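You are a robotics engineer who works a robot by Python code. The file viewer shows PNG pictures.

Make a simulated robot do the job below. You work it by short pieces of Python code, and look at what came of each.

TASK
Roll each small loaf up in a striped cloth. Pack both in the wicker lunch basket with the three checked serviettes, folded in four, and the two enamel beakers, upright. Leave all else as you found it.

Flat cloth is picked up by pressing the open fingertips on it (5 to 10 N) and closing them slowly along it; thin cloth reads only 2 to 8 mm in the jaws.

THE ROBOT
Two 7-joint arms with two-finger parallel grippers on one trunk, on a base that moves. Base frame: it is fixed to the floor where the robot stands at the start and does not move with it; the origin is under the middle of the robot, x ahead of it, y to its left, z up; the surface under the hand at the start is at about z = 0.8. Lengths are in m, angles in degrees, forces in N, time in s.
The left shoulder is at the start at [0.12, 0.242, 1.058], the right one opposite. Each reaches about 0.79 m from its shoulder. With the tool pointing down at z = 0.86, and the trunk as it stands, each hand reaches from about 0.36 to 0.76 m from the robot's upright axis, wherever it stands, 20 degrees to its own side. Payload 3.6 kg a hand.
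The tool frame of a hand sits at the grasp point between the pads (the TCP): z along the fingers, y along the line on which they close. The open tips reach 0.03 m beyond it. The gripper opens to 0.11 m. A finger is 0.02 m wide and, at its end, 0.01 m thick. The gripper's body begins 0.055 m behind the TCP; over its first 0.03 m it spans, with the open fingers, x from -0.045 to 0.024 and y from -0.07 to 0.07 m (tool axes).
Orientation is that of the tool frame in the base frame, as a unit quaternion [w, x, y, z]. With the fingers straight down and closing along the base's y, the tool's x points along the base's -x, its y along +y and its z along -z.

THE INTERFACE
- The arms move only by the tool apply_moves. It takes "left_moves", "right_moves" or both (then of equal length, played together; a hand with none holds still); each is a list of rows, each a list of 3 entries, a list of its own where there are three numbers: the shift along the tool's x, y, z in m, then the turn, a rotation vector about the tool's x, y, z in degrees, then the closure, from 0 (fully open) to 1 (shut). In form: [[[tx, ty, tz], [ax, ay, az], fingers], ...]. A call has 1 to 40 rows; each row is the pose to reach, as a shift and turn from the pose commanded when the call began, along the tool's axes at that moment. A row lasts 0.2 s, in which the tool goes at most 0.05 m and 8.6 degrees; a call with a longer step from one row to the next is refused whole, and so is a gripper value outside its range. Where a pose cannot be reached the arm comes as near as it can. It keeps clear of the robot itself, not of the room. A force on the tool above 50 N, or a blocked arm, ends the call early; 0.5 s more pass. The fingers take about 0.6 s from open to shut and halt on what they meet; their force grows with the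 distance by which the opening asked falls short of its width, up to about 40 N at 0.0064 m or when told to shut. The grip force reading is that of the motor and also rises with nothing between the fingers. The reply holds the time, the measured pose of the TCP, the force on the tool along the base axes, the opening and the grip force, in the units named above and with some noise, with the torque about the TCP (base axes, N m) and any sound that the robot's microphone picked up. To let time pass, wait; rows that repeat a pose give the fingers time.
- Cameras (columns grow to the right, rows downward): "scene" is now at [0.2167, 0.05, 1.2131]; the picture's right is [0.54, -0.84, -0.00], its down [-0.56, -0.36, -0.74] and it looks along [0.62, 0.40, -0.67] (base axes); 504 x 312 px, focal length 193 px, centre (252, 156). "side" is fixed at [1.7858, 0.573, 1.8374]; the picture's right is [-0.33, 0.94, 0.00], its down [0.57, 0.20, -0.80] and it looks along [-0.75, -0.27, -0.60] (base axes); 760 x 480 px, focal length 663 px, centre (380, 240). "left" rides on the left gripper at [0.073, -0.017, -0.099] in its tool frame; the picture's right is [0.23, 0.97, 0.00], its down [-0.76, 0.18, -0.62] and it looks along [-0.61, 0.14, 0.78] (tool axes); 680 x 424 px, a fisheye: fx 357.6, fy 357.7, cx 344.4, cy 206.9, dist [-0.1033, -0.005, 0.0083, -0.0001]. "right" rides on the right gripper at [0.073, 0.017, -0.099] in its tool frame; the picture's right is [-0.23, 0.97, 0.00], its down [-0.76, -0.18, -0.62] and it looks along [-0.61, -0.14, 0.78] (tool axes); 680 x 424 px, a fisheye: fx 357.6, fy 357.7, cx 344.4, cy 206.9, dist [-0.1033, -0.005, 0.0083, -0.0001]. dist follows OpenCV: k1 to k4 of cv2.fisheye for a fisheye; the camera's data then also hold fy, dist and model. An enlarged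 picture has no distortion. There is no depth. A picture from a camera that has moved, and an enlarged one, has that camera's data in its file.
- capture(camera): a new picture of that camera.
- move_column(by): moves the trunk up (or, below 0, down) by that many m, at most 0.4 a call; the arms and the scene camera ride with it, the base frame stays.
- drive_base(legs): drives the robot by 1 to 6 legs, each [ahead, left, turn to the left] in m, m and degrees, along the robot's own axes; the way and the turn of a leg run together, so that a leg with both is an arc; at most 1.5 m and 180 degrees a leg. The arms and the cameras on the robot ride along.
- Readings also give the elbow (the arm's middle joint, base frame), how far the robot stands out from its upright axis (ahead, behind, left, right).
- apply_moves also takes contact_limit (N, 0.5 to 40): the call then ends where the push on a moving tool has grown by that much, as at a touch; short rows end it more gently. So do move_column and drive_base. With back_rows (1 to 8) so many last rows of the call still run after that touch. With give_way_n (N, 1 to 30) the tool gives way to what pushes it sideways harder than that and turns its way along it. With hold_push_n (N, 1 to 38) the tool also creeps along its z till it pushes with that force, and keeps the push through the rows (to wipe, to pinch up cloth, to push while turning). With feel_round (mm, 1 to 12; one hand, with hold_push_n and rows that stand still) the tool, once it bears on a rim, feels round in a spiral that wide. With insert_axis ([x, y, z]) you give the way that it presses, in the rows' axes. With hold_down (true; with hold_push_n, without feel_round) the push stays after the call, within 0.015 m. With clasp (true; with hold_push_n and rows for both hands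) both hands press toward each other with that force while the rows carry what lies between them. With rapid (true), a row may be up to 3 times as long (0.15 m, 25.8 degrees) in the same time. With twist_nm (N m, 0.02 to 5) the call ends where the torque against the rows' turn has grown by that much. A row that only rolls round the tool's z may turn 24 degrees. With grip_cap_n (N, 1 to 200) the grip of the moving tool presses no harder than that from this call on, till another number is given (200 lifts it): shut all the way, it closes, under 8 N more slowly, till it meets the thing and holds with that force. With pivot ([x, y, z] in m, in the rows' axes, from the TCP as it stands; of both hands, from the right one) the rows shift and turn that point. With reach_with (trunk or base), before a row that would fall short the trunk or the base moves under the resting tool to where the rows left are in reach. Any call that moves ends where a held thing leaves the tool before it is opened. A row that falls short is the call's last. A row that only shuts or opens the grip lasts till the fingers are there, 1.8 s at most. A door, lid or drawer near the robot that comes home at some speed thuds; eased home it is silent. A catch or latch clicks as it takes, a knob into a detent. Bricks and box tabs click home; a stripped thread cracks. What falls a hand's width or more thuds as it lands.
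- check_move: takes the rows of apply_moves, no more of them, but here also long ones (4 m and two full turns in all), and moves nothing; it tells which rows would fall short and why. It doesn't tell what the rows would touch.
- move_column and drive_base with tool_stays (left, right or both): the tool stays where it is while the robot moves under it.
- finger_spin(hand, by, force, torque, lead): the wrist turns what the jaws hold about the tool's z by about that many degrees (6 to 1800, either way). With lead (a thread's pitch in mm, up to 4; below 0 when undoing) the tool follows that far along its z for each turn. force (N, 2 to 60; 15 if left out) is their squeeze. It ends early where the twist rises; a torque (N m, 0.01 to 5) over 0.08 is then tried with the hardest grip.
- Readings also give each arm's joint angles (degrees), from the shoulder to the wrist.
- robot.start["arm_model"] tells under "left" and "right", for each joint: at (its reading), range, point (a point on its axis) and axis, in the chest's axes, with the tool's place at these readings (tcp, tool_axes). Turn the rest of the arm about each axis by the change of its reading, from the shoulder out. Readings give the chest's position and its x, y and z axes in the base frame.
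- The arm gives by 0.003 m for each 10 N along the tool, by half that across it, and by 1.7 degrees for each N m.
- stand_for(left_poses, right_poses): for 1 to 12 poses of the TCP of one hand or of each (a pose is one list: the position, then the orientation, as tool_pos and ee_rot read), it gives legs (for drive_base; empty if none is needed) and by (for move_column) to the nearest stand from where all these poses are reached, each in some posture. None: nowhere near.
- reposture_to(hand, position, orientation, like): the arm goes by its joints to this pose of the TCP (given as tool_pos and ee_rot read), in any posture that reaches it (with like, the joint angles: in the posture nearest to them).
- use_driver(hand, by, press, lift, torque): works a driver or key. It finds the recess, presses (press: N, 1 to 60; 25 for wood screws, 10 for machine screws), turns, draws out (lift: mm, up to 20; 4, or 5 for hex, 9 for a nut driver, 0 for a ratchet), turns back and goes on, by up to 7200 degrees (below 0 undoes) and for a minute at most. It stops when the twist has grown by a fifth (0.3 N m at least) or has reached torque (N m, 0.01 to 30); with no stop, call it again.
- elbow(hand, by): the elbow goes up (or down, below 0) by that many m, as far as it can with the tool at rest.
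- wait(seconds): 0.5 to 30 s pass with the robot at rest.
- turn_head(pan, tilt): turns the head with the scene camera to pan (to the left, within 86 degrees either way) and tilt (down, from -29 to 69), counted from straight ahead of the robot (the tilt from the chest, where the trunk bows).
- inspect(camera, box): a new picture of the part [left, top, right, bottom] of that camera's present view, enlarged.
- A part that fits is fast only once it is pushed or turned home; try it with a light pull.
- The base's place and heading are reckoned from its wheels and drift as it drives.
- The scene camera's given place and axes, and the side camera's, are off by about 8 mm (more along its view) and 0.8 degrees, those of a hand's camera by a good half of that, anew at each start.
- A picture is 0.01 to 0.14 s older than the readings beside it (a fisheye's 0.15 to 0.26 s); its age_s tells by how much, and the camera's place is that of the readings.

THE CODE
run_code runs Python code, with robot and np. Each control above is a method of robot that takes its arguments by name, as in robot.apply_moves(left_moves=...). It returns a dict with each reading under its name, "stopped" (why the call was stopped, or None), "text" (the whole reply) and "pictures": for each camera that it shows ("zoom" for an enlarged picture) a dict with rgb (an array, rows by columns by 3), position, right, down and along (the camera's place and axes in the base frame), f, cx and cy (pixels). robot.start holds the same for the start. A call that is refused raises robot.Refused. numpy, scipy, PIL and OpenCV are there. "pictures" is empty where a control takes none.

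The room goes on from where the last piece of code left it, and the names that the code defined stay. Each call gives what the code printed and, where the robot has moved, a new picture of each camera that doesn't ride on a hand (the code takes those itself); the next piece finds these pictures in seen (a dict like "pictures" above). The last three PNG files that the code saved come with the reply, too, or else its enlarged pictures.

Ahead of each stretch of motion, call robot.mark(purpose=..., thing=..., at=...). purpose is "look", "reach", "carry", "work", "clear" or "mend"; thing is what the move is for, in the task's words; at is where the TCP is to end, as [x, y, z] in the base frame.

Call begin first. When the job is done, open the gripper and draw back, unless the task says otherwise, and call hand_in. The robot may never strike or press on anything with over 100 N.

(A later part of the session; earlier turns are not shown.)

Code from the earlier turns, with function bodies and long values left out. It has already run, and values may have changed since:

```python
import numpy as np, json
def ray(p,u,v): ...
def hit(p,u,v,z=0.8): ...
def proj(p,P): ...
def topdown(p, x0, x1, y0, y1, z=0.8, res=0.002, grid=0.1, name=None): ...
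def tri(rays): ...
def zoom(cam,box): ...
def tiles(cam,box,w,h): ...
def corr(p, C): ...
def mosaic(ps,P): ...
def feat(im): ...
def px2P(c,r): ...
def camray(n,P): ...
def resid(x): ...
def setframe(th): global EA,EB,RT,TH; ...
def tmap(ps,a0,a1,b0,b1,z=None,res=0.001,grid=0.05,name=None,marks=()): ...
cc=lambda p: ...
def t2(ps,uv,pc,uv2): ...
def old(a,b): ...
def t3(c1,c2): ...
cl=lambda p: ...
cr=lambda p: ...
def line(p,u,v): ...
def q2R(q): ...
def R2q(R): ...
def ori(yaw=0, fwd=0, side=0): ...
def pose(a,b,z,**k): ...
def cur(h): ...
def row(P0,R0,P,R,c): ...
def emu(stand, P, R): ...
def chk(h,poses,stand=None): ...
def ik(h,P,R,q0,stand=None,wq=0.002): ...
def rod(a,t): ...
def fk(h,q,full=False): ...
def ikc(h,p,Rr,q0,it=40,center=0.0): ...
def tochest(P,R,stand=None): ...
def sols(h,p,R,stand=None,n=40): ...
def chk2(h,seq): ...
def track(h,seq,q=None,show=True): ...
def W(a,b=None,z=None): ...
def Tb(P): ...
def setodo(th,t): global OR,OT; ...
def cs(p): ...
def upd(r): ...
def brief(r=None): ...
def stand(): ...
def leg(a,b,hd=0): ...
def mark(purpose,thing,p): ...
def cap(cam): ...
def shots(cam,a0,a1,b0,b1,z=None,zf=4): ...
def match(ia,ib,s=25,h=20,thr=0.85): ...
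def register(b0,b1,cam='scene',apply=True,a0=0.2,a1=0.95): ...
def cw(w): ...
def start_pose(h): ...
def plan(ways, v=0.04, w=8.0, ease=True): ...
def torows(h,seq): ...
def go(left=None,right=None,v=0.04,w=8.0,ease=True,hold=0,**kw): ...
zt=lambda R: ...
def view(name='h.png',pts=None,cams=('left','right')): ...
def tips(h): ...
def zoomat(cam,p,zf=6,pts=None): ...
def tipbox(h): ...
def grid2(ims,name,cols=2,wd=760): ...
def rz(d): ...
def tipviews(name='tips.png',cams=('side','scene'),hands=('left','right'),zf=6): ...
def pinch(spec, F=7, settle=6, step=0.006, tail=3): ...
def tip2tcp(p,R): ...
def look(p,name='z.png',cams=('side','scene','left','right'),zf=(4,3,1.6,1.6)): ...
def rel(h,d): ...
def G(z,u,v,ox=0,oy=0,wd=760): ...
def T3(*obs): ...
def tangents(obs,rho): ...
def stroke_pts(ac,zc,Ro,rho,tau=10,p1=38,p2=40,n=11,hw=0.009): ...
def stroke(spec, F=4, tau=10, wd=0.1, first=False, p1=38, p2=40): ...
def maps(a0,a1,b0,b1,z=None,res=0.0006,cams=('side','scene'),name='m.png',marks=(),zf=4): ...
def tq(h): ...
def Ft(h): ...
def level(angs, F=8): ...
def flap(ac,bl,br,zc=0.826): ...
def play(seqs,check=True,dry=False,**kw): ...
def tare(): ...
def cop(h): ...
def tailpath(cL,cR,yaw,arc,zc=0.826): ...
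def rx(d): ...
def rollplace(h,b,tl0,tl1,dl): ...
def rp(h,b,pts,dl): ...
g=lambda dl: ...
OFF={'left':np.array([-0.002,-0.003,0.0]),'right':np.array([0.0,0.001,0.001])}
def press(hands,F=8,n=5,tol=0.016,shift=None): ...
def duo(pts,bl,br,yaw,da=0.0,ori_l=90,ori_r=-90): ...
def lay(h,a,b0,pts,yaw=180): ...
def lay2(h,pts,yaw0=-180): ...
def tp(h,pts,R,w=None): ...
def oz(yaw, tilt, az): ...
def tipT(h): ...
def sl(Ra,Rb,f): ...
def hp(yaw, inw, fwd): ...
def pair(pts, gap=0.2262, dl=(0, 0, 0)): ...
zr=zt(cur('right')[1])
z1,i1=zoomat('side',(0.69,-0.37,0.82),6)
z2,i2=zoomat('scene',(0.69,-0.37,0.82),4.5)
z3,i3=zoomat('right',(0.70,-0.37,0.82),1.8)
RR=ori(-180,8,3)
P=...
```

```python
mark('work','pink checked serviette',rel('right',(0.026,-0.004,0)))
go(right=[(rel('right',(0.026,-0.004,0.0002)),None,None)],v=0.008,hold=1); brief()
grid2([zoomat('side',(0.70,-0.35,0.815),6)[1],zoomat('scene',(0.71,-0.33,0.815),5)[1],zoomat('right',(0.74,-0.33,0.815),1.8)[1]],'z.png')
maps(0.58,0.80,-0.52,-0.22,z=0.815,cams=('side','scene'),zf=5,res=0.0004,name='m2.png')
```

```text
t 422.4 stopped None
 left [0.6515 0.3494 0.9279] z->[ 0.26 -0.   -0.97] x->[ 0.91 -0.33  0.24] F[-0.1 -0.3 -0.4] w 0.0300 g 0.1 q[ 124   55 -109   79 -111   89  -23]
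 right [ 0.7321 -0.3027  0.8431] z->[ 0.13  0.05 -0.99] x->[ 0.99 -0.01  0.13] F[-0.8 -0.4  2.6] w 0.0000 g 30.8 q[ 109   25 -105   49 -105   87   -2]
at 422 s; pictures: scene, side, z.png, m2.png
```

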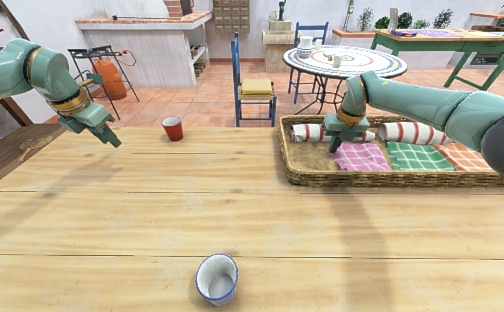

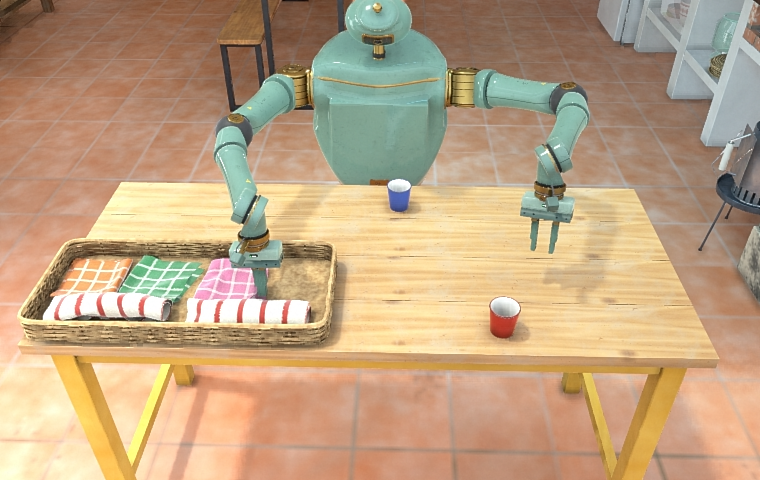

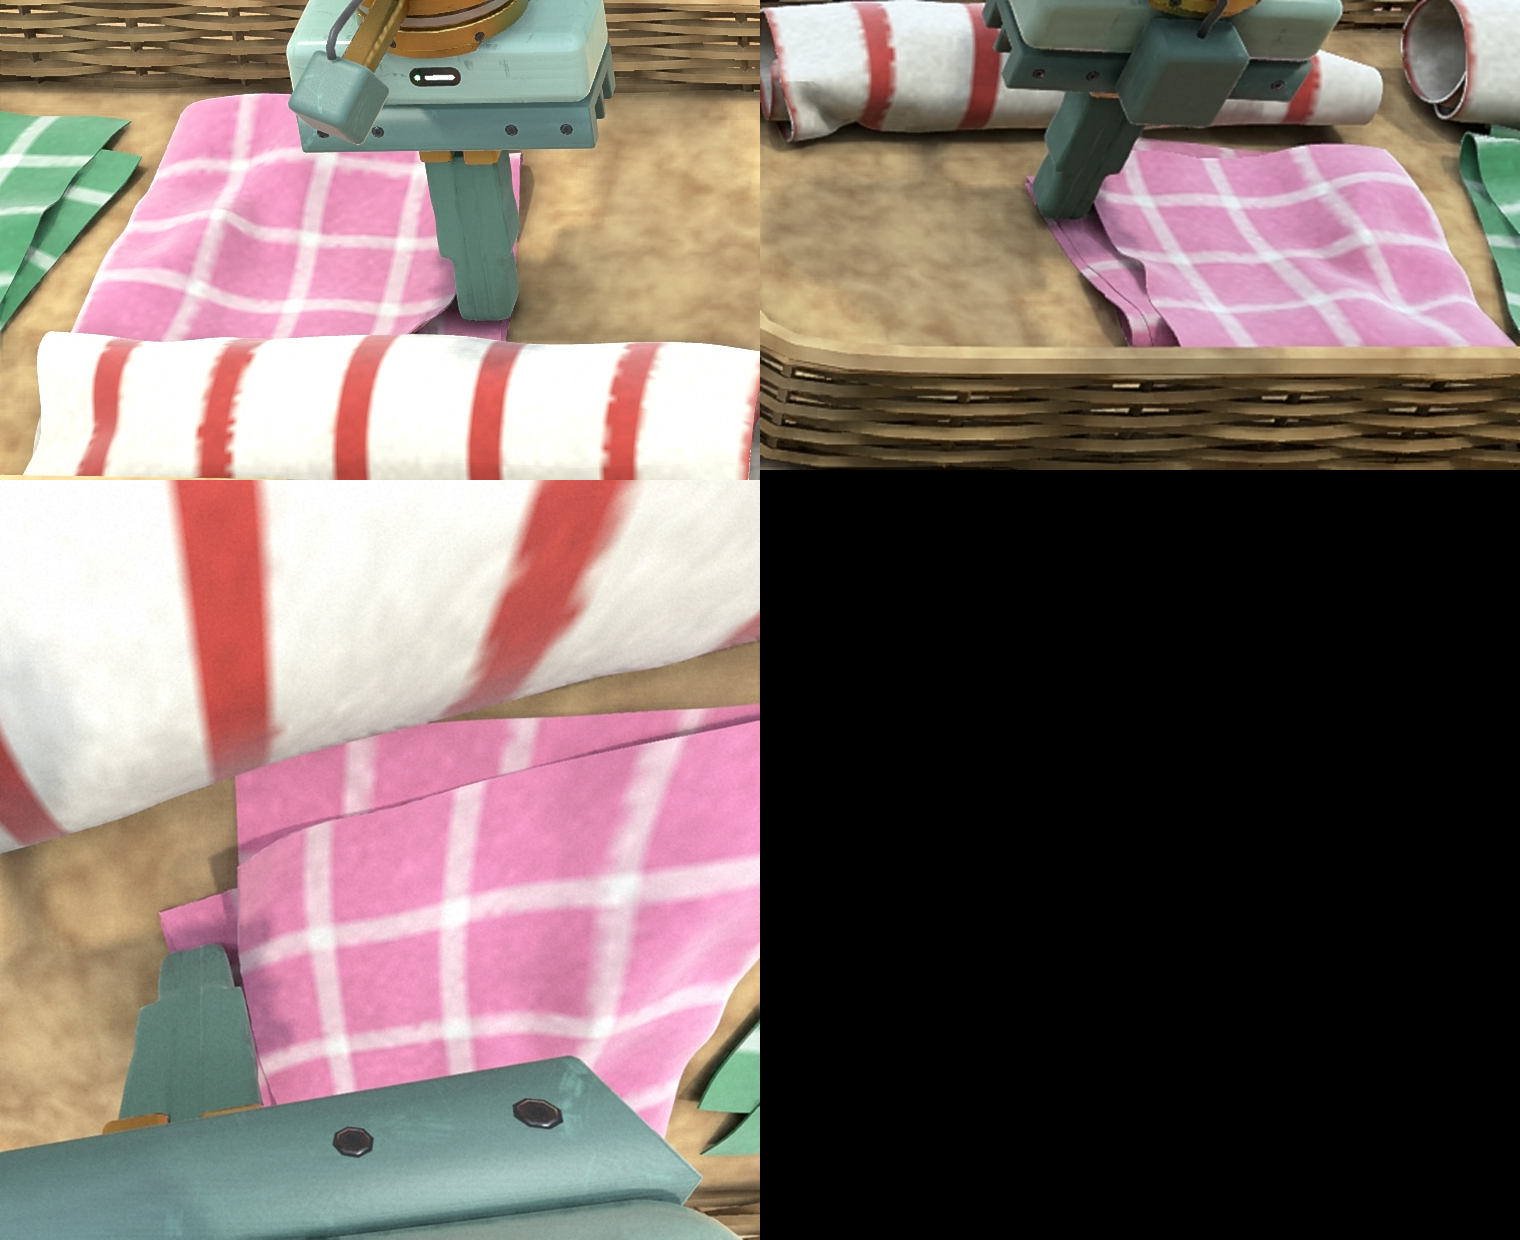

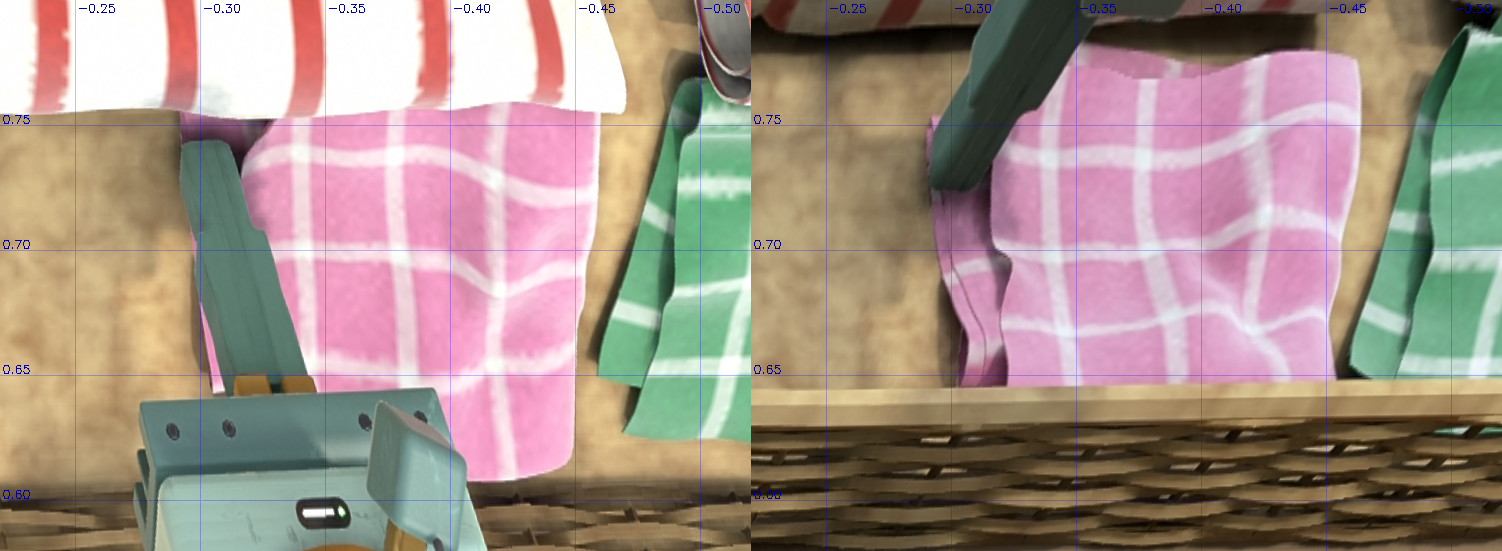

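```python
mark('clear','pink checked serviette',(0.66,-0.26,0.93))
go(right=[(rel('right',(-0.002,0.004,0.012)),None,None),(rel('right',(-0.012,0.014,0.05)),None,0.02),((0.64,-0.24,0.94),ori(-180,3),0.06)],v=[0.012,0.025,0.04]); brief()
maps(0.29,0.41,-0.06,0.08,z=0.872,cams=('side','scene'),zf=6,res=0.0002,name='b1.png')
maps(0.76,0.88,0.17,0.31,z=0.872,cams=('side','scene'),zf=6,res=0.0002,name='b2.png')
maps(0.58,0.90,-0.52,-0.11,z=0.812,cams=('side','scene'),zf=4,res=0.00055,name='m2.png')
for Rr in (ori(-180),ori(-160),ori(-140)):
    print(chk2('right',[(None,(0.5,-0.1,0.96),Rr),(None,(0.36,0.0,0.94),Rr),(None,(0.352,0.009,0.866),Rr)]))
print(chk2('right',[(None,(0.70,-0.218,0.96),ori(-180)),(None,(0.728,-0.218,0.94),ori(-180)),(None,(0.728,-0.218,0.872),ori(-180))]))
for az in (0,-15):
    print(chk2('left',[(None,(0.79,0.24,0.92),oz(180,30,0)),(None,(0.825,0.24,0.866),oz(180,30,0)),(None,(0.80,0.2,0.96),oz(180,30,0)),(None,(0.648,-0.218,0.95),oz(180+az,30,az)),(None,(0.648,-0.218,0.872),oz(180+az,30,az))]))
```

```text
t 424.6 stopped None
 left [0.6518 0.3494 0.9277] z->[ 0.26  0.   -0.97] x->[ 0.91 -0.33  0.24] F[ 0.1 -0.4 -0.5] w 0.0300 g 0.0 q[ 124   55 -109   79 -111   89  -23]
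 right [ 0.6394 -0.2403  0.9376] z->[ 0.05  0.   -1.  ] x->[1.   0.   0.05] F[-0.4 -0.2  1. ] w 0.0600 g 0.0 q[ 124   31 -106   79 -107  101   15]
every row is in reach
every row is in reach
every row is in reach
every row is in reach
left hand would fall short: row 4, 5 (row 4: the arm would meet the other arm; short by 0.042 m and 0.0 degrees; no clear posture reaches the last pose from here; it does with the base 0.1 m ahead and 0.0 to the left; it does with the tool turned by [4.0, -14.0, 0.0] degrees about the base axes; with reach_with the robot looks for a place from which the rows are in reach)
left hand would fall short: row 4, 5 (row 4: the arm would meet the other arm; short by 0.011 m and 0.0 degrees; the last pose is in reach with the trunk moved by 0.05 m; with reach_with the robot looks for a place from which the rows are in reach)
at 425 s; pictures: scene, side, b1.png, b2.png, m2.png
```

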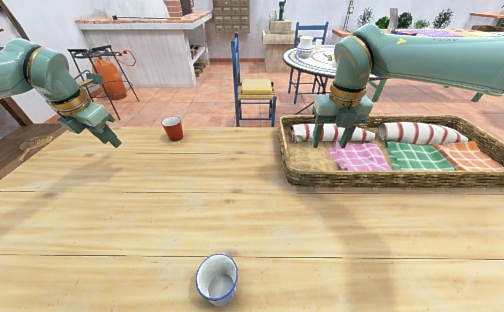

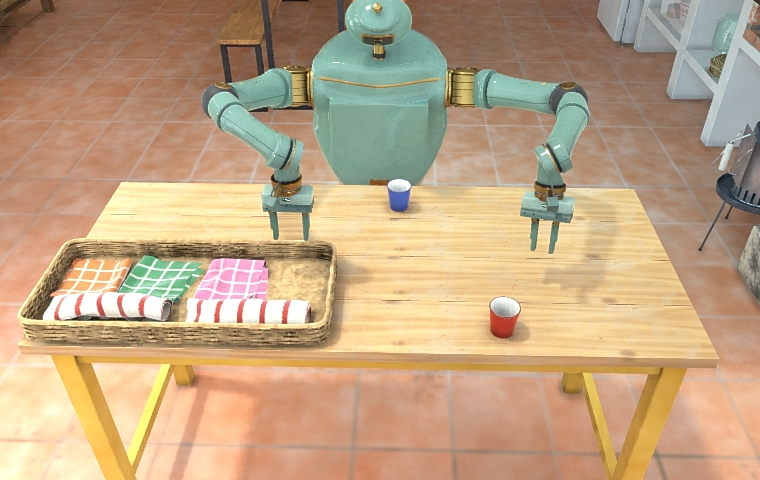

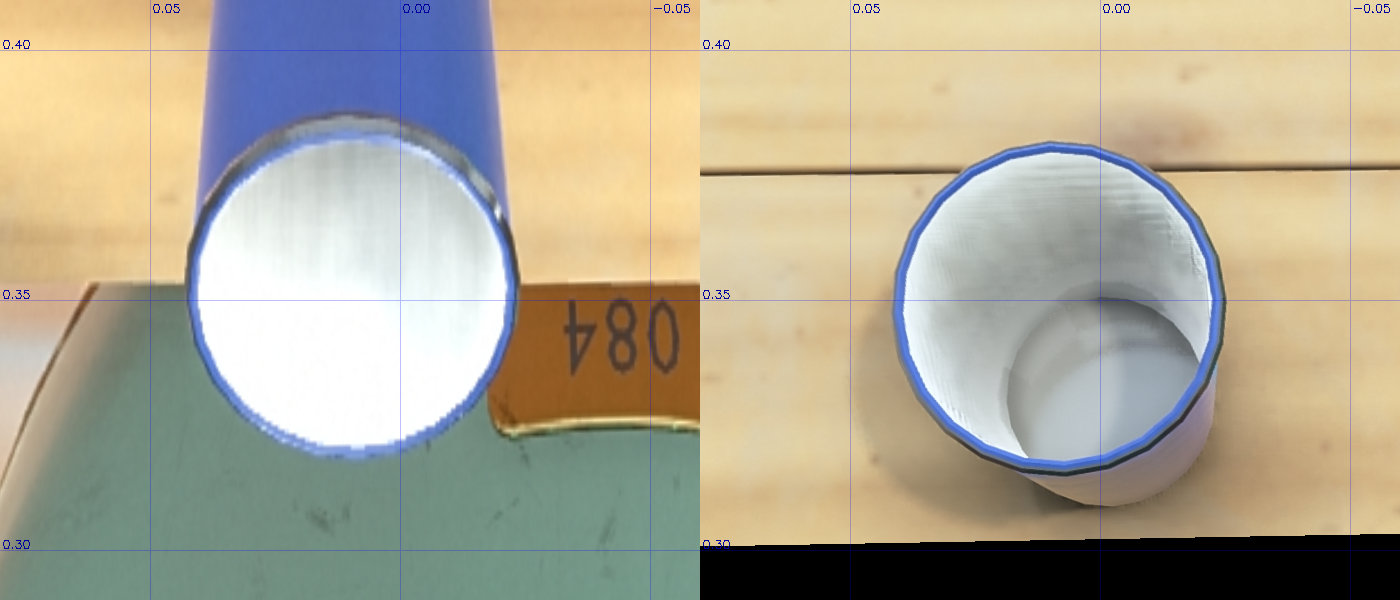

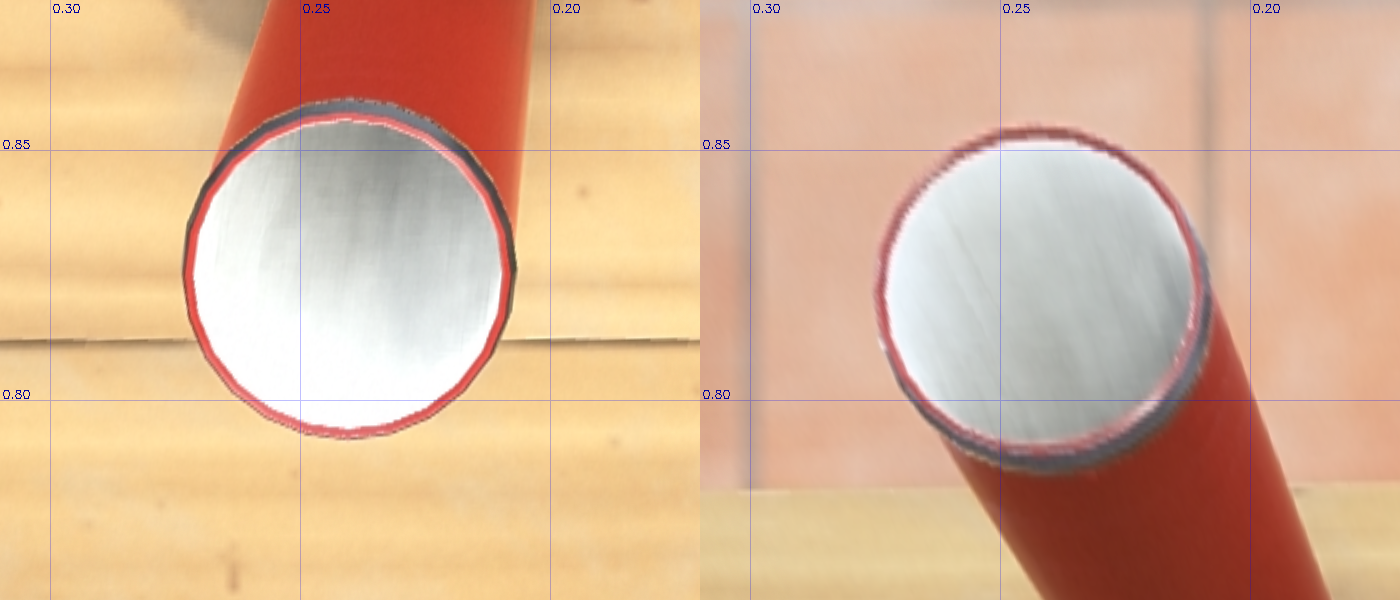

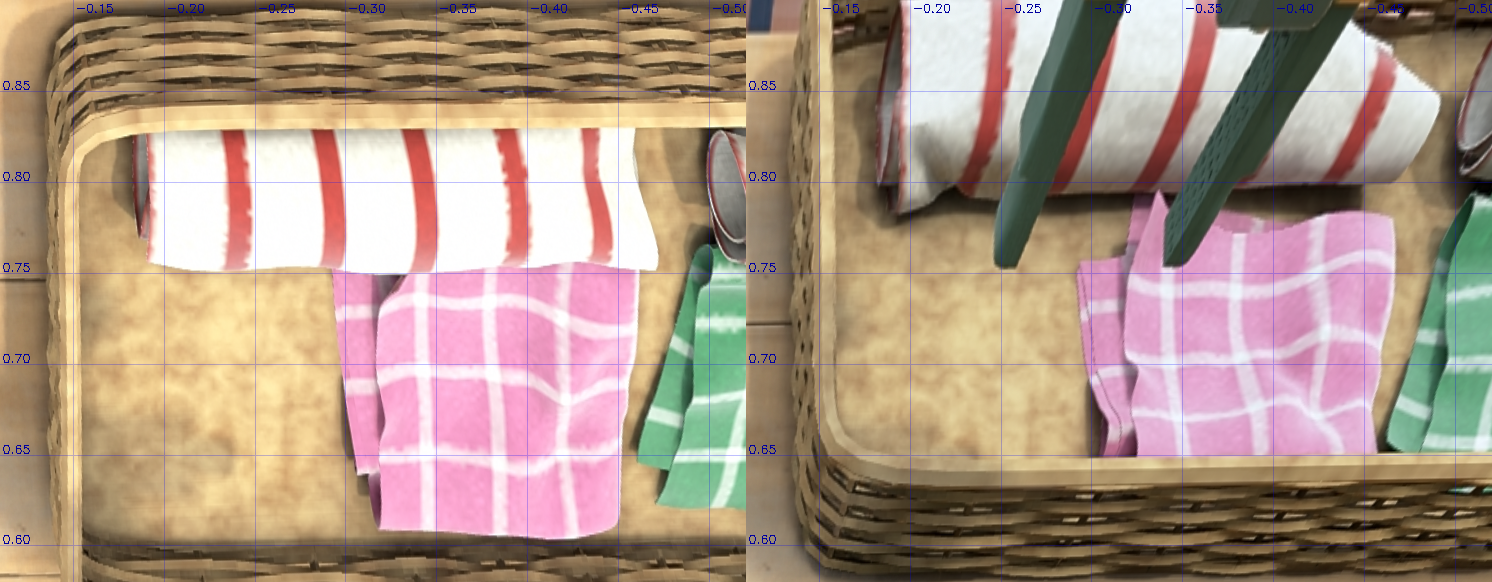

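```python
pb=np.array([0.3495,0.0085,0.866]); pr_=np.array([0.823,0.2415,0.867]); RLb=oz(180,30,0); RRb=ori(-180)
Lw=[((0.72,0.285,0.94),oz(172,25,0),0.09),(pr_-OFF['left']-0.075*zt(RLb),RLb,0.09),(pr_-OFF['left']-0.042*zt(RLb),RLb,0.09)]
Rw=[((0.46,-0.09,0.955),RRb,0.09),(pb-OFF['right']+[0.004,-0.004,0.07],RRb,0.09),(pb-OFF['right']+[0,0,0.045],RRb,0.09)]
go(left=Lw,right=Rw,dry=True)
mark('reach','enamel beakers',pb)
go(left=Lw,right=Rw,v=[0.045,0.04,0.022],hold=1); brief()
zz=tipviews(cams=('side','scene'))
grid2([zoomat('left',pr_,1.4)[1],zoomat('right',pb,1.4)[1]],'z.png')
```

```text
12 rows every row is in reach
t 427.6 stopped None
 left [0.8041 0.2491 0.9034] z->[ 0.5  -0.   -0.87] x->[0.87 0.   0.5 ] F[-0.1 -0.5 -0.2] w 0.0900 g 0.0 q[ 109   26  -98   43 -112   70    0]
 right [0.3488 0.0071 0.9084] z->[ 0.  0. -1.] x->[ 1. -0.  0.] F[-0.2 -0.   1. ] w 0.0899 g 0.1 q[ 119    0  -92  115 -110   99   84]
at 428 s; pictures: scene, side, tips.png, z.png
```

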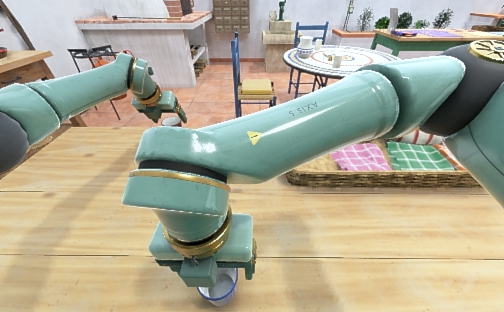

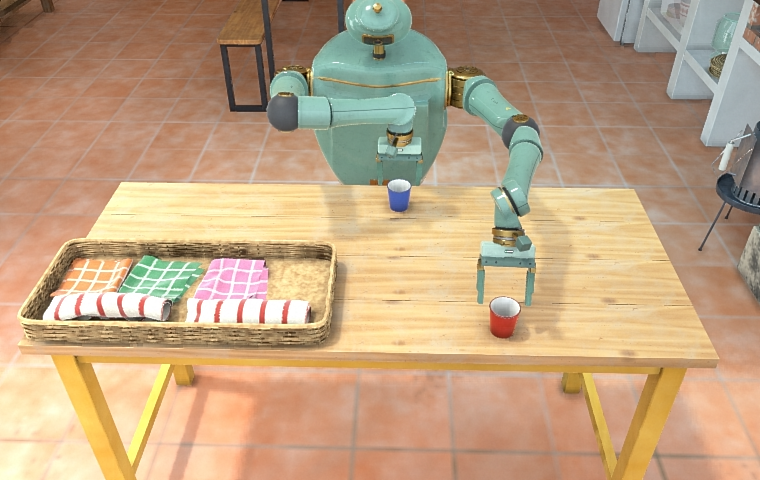

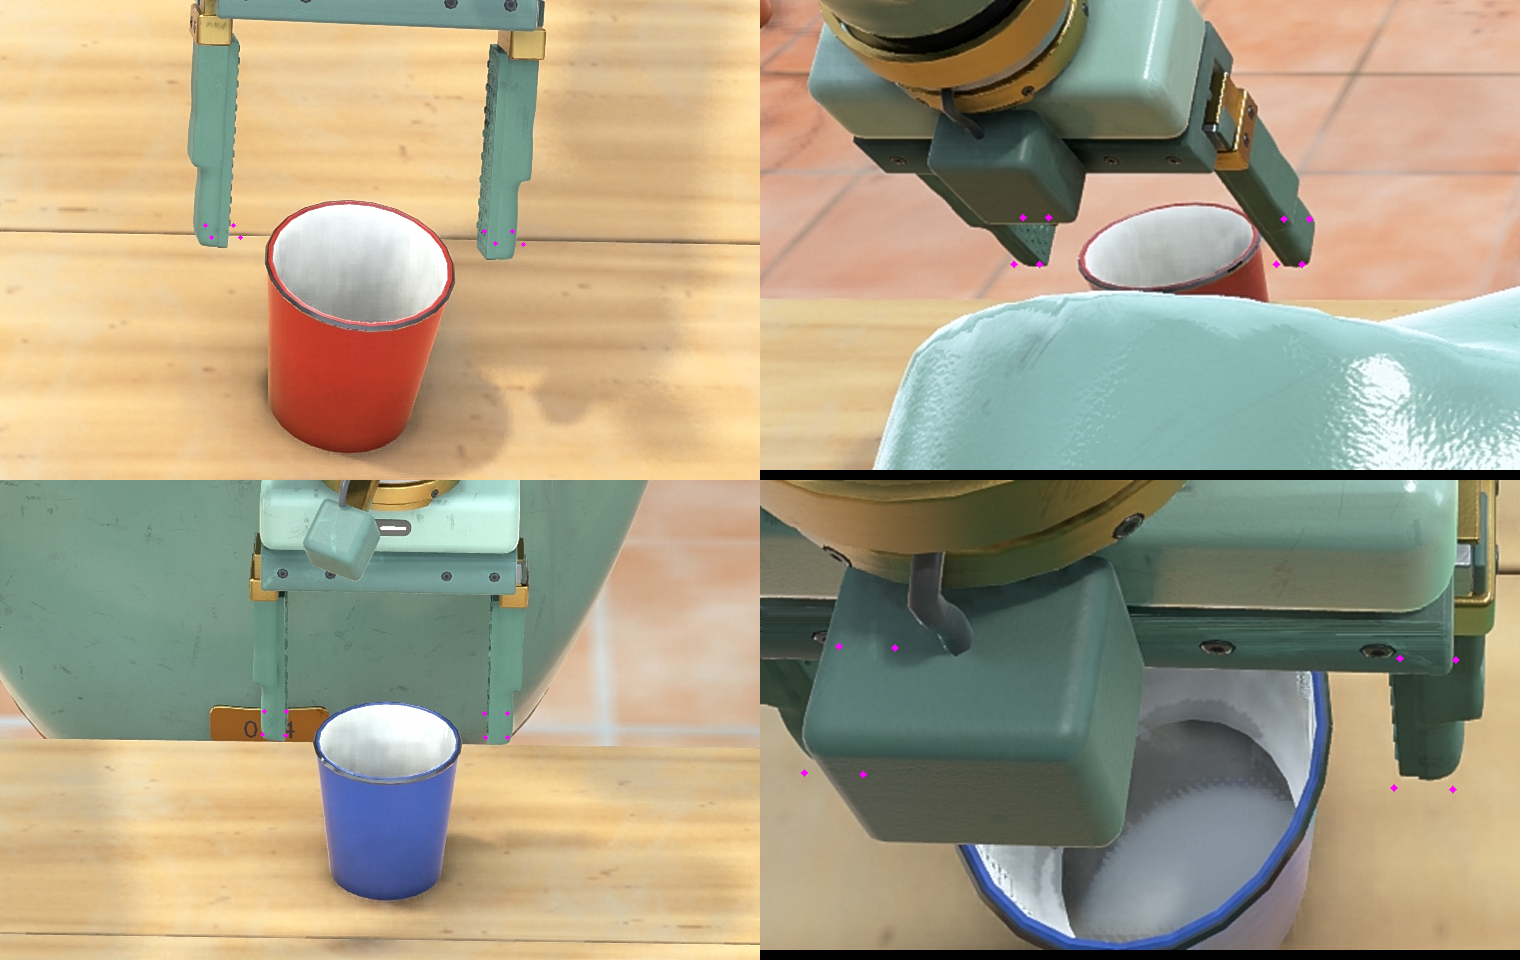

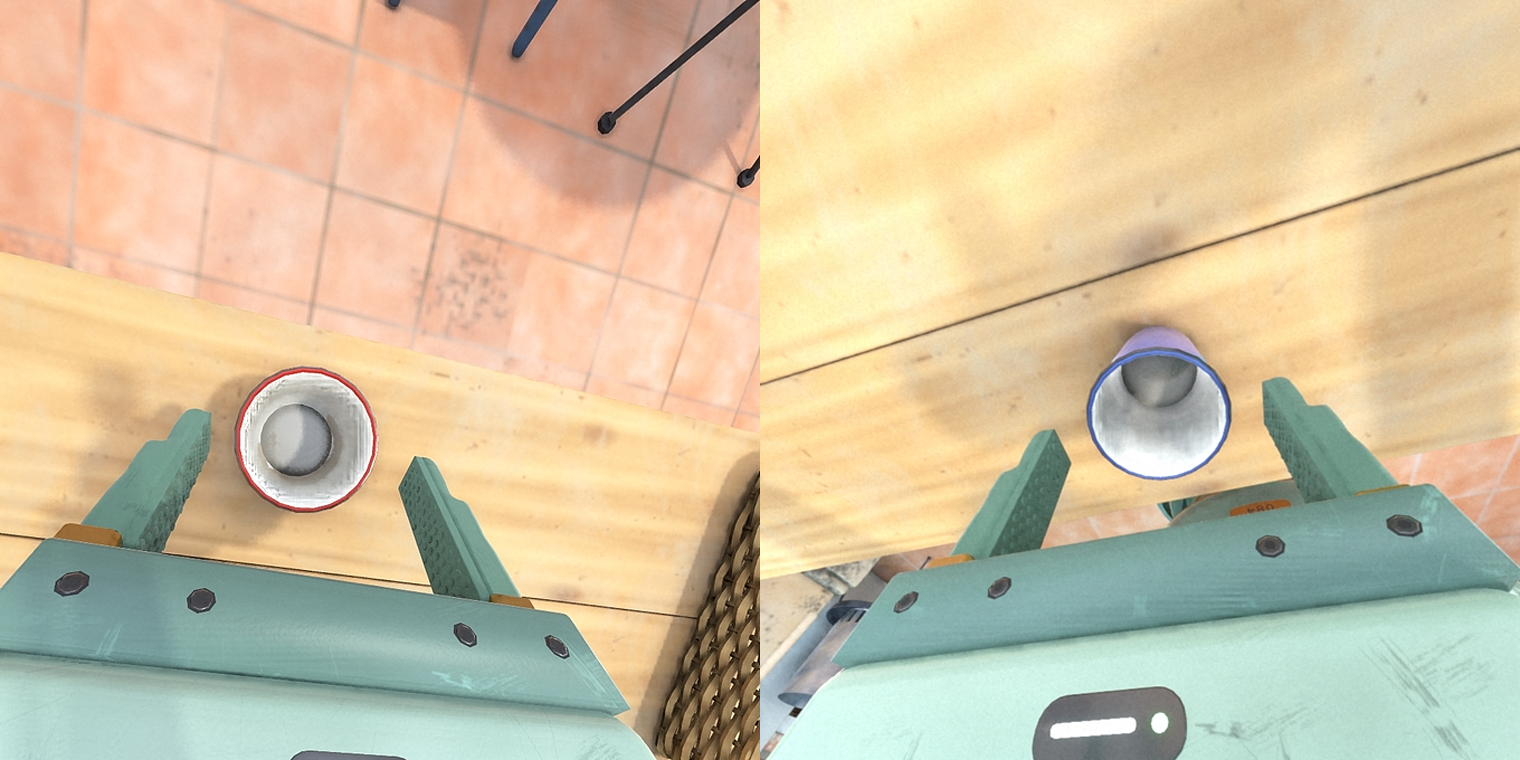

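```python
OFF['left']=np.array([-0.002,-0.009,-0.001])
pr_=np.array([0.823,0.241,0.866]); pb=np.array([0.3495,0.0085,0.864])
mark('reach','enamel beakers',pb)
go(left=[(pr_-OFF['left'],RLb,0.084)],right=[(pb-OFF['right'],RRb,0.084)],v=0.018)
go(left=[(rel('left',(0,0,0)),None,0.0)],right=[(rel('right',(0,0,0)),None,0.0)],ease=False,hold=4,grip_cap_n=14); brief(); tare()
mark('carry','enamel beakers',(0.36,0.0,0.92))
go(left=[(rel('left',(-0.008,0,0.045)),None,None)],right=[(rel('right',(0.008,-0.003,0.045)),None,None)],v=0.018,hold=1); brief()
grid2([zoomat('side',(0.815,0.24,0.89),6)[1],zoomat('side',(0.357,0.006,0.89),7)[1],zoomat('left',(0.815,0.24,0.89),1.4)[1],zoomat('right',(0.357,0.006,0.89),1.4)[1]],'z.png')
```

```text
t 431.7 stopped None
 left [0.8251 0.2506 0.8672] z->[ 0.5  -0.   -0.87] x->[ 0.87 -0.    0.5 ] F[ 0.  -0.3 -0.3] w 0.0653 g 11.5 q[ 104   15  -94   20 -107   66  -13]
 right [0.3487 0.0076 0.8613] z->[ 0. -0. -1.] x->[1. 0. 0.] F[-0.4 -0.2  0.5] w 0.0652 g 11.6 q[ 114   -1  -98  116 -114   95   87]
tare {'left': (array([ 0.1, -0.3, -0.3]), array([ 0.09, -0.02,  0.03])), 'right': (array([-0.3, -0.3,  0.5]), array([ 0.04, -0.05,  0.  ]))}
t 433.0 stopped None
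 left [0.8168 0.2506 0.9114] z->[ 0.5  -0.01 -0.87] x->[0.87 0.   0.5 ] F[ 0.3 -0.2 -1.3] w 0.0653 g 11.5 q[ 109   21  -96   33 -110   71   -7]
 right [0.3566 0.0044 0.9061] z->[ 0.  0. -1.] x->[1. 0. 0.] F[-0.3 -0.1 -0.3] w 0.0652 g 12.0 q[ 119    1  -93  115 -110   99   83]
at 433 s; pictures: scene, side, z.png
```

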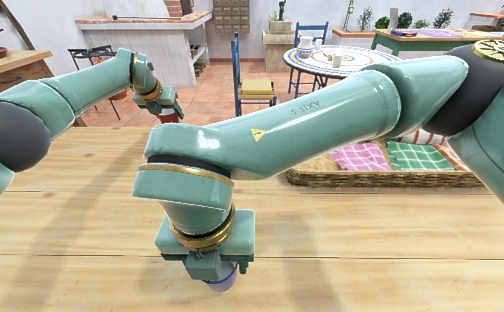

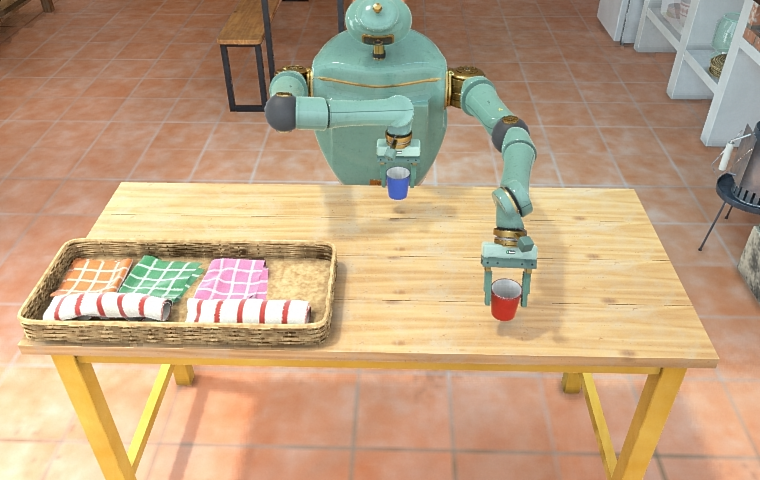

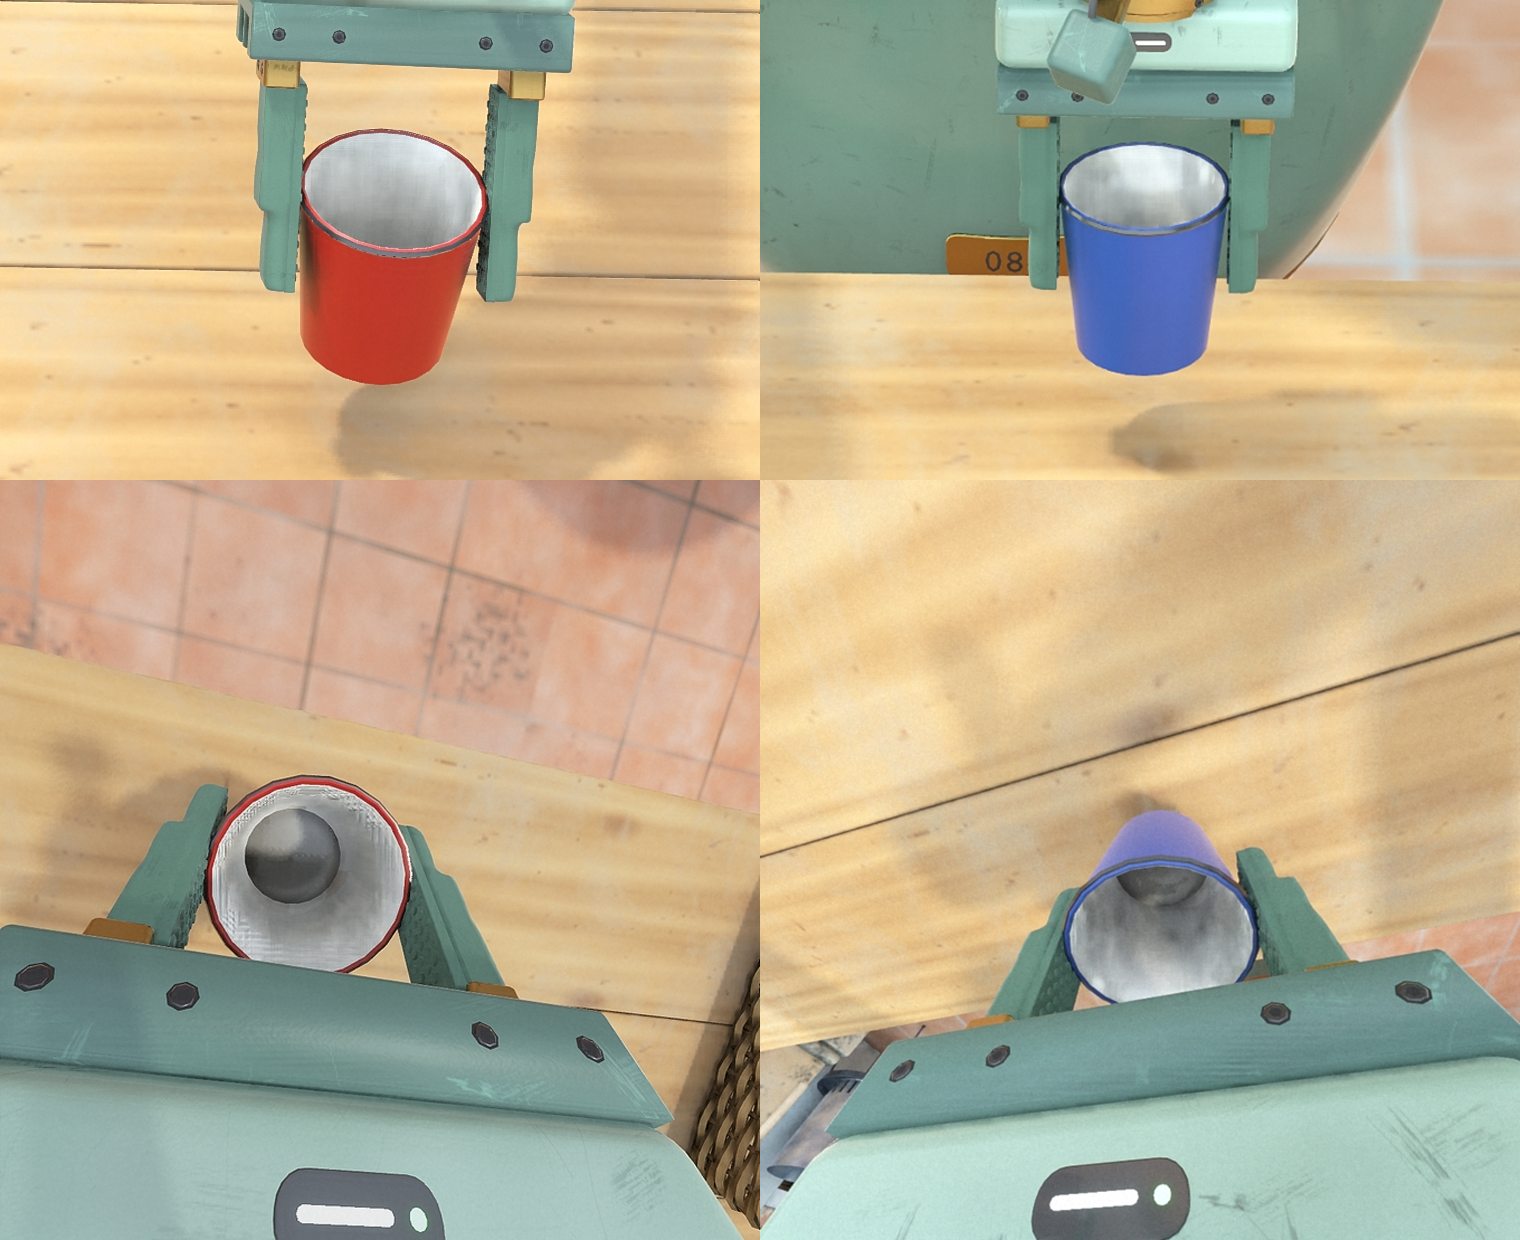

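```python
qb=np.array([0.732,-0.222,0.869])
Rw=[((0.45,-0.06,0.945),RRb,None),((0.66,-0.19,0.948),RRb,None),(qb-OFF['right']+[-0.002,0,0.055],RRb,None),(qb-OFF['right']+[0,0,0.010],RRb,None)]
Lw=[((0.78,0.22,0.94),RLb,None),((0.72,0.16,0.952),oz(176,30,-4),None),((0.69,0.12,0.955),oz(174,30,-6),None),((0.68,0.10,0.955),oz(173,30,-7),None)]
go(left=Lw,right=Rw,dry=True)
mark('carry','blue enamel beaker',qb)
go(left=Lw,right=Rw,v=[0.035,0.04,0.03,0.016]); brief()
grid2([zoomat('side',(0.73,-0.22,0.85),6)[1],zoomat('scene',(0.73,-0.22,0.85),4)[1],zoomat('right',(0.75,-0.22,0.83),1.3)[1]],'z.png')
```

```text
14 rows every row is in reach
t 437.5 stopped None
 left [0.6806 0.1003 0.9547] z->[ 0.5  -0.06 -0.87] x->[ 0.86 -0.11  0.5 ] F[-0.  -0.1 -1.1] w 0.0653 g 11.9 q[ 121   33 -100   91 -125   81   31]
 right [ 0.7322 -0.2226  0.8765] z->[ 0.  0. -1.] x->[1. 0. 0.] F[-0.4  0.1 -0.3] w 0.0652 g 11.6 q[ 111    5 -111   25 -102  104  -14]
at 437 s; pictures: scene, side, z.png
```

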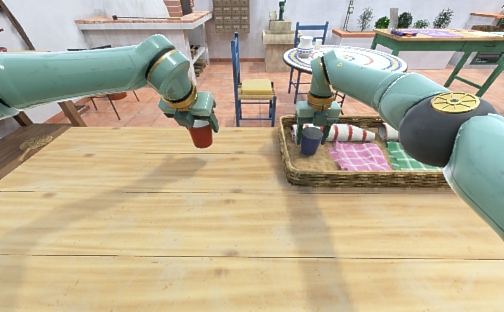

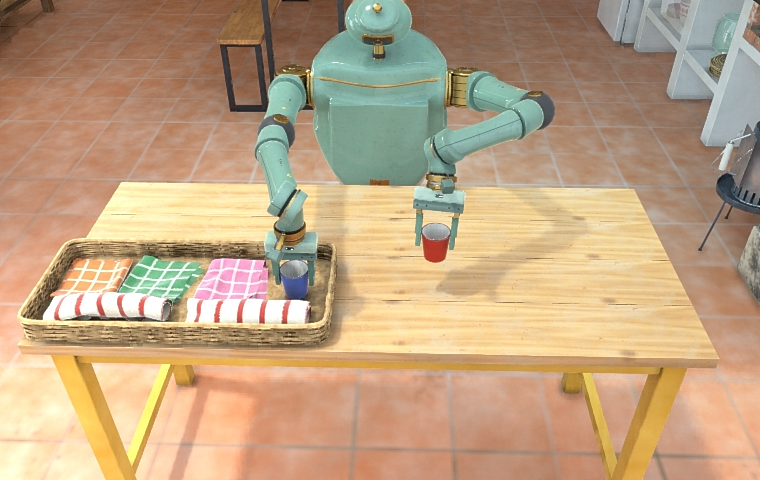

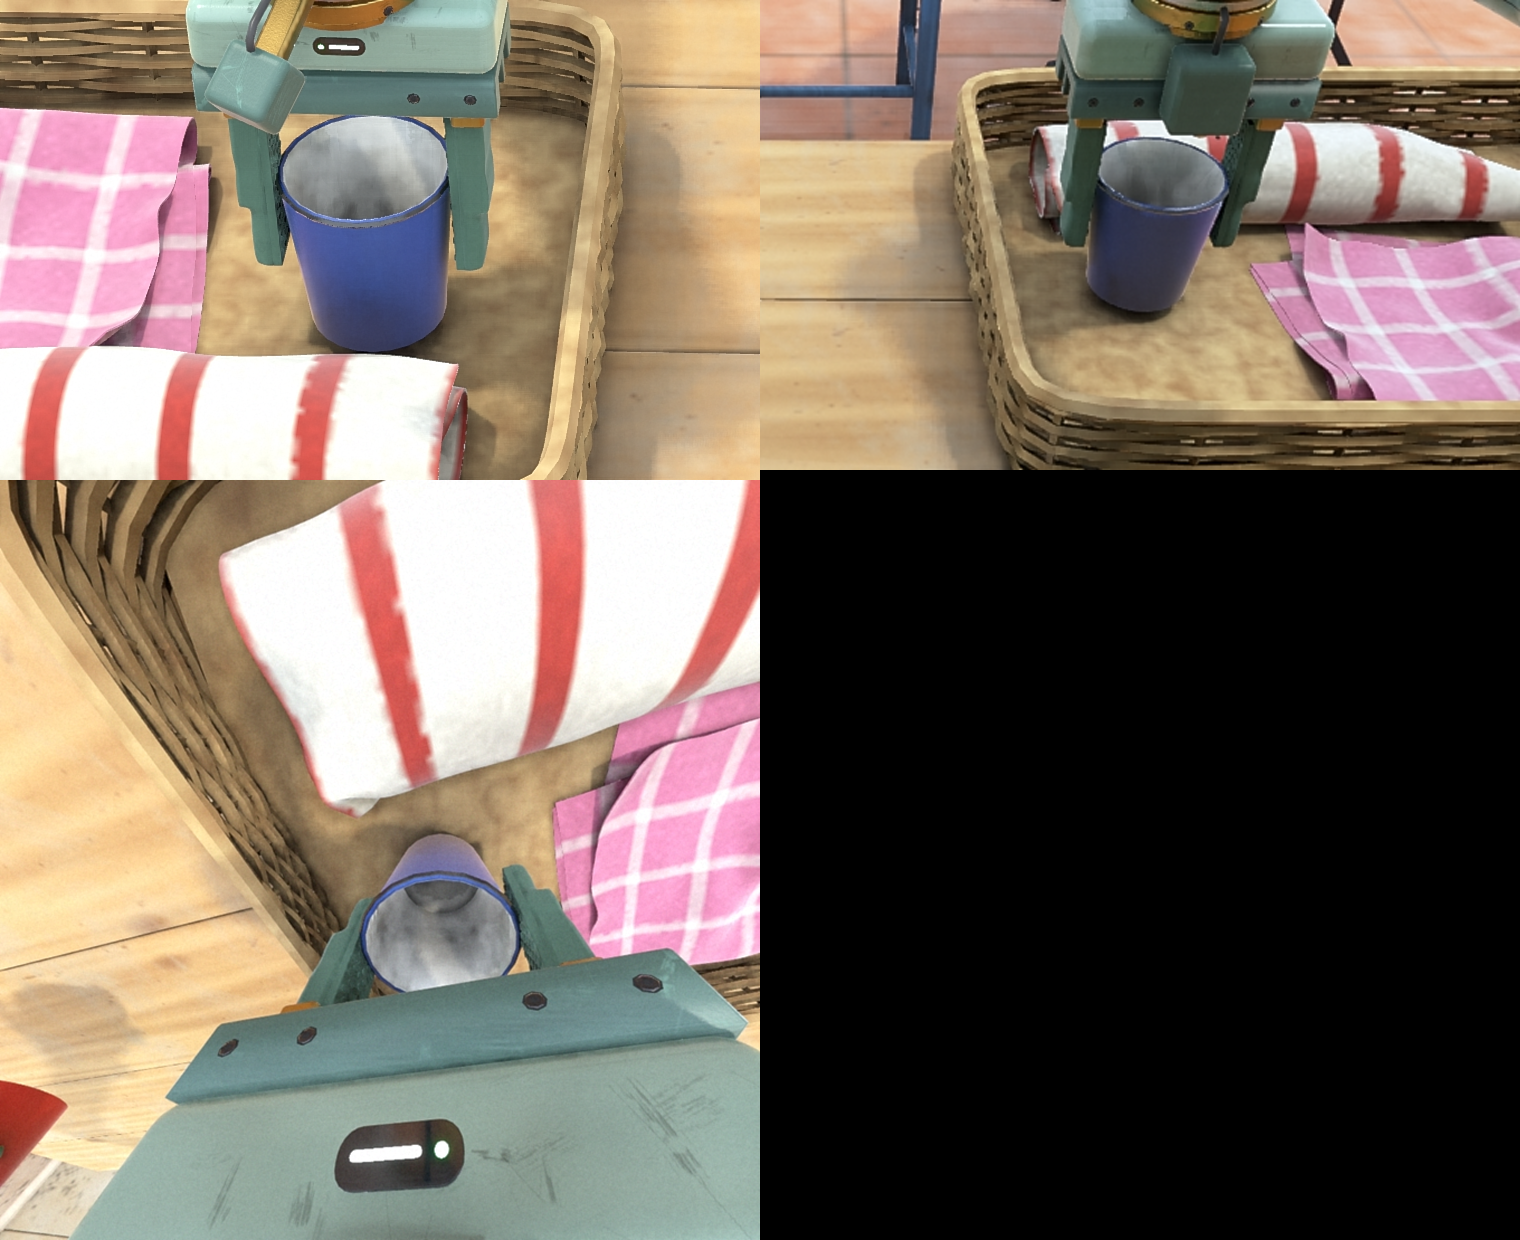

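```python
go(right=[(rel('right',(0,0,-0.016)),None,None)],v=0.004,ease=False,contact_limit=2.5); brief()
mark('clear','blue enamel beaker',(0.47,-0.48,1.0))
go(right=[(rel('right',(0,0,0)),None,0.086)],ease=False,hold=1)
go(right=[(rel('right',(-0.002,0,0.055)),None,None)],v=0.02)
qr=np.array([0.651,-0.222,0.875]); RL2=oz(165,30,-15)
Rw=[((0.68,-0.29,0.965),RRb,0.086),((0.56,-0.43,0.99),ori(-165),0.086),((0.49,-0.50,1.0),ori(-150),0.086),((0.47,-0.52,1.0),ori(-145),0.086)]
Lw=[((0.675,0.07,0.955),oz(172,30,-8),None),((0.655,-0.08,0.955),oz(168,30,-12),None),(qr-OFF['left']+[0,0.006,0.072],RL2,None),(qr-OFF['left']+[0,0,0.012],RL2,None)]
go(left=Lw,right=Rw,dry=True)
grid2([zoomat('side',(0.73,-0.22,0.85),6)[1],zoomat('scene',(0.73,-0.22,0.85),4)[1]],'z.png')
```

```text
STOP stopped in row 5 (right hand): the force on the tool changed by as much as was asked; the commanded pose now lies on the row's line, as far along as the tool got
note: ["stopped in row 5 (right hand): the force on the tool changed by as much as was asked; the commanded pose now lies on the row's line, as far along as the tool got"]
t 438.9 stopped stopped in row 5 (right hand): the force on the tool changed by as much as was asked; the commanded pose now lies on the row's line, as far along as the tool got
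 left [0.6804 0.1001 0.9548] z->[ 0.5  -0.06 -0.87] x->[ 0.86 -0.11  0.5 ] F[ 0.1 -0.  -1.1] w 0.0653 g 11.6 q[ 121   33 -100   91 -125   81   31]
 right [ 0.7317 -0.2229  0.8678] z->[ 0.  0. -1.] x->[1. 0. 0.] F[-0.6  0.4  0.4] w 0.0652 g 12.3 q[ 110    5 -111   26 -102  102  -13]
13 rows every row is in reach
at 441 s; pictures: scene, side, z.png
```

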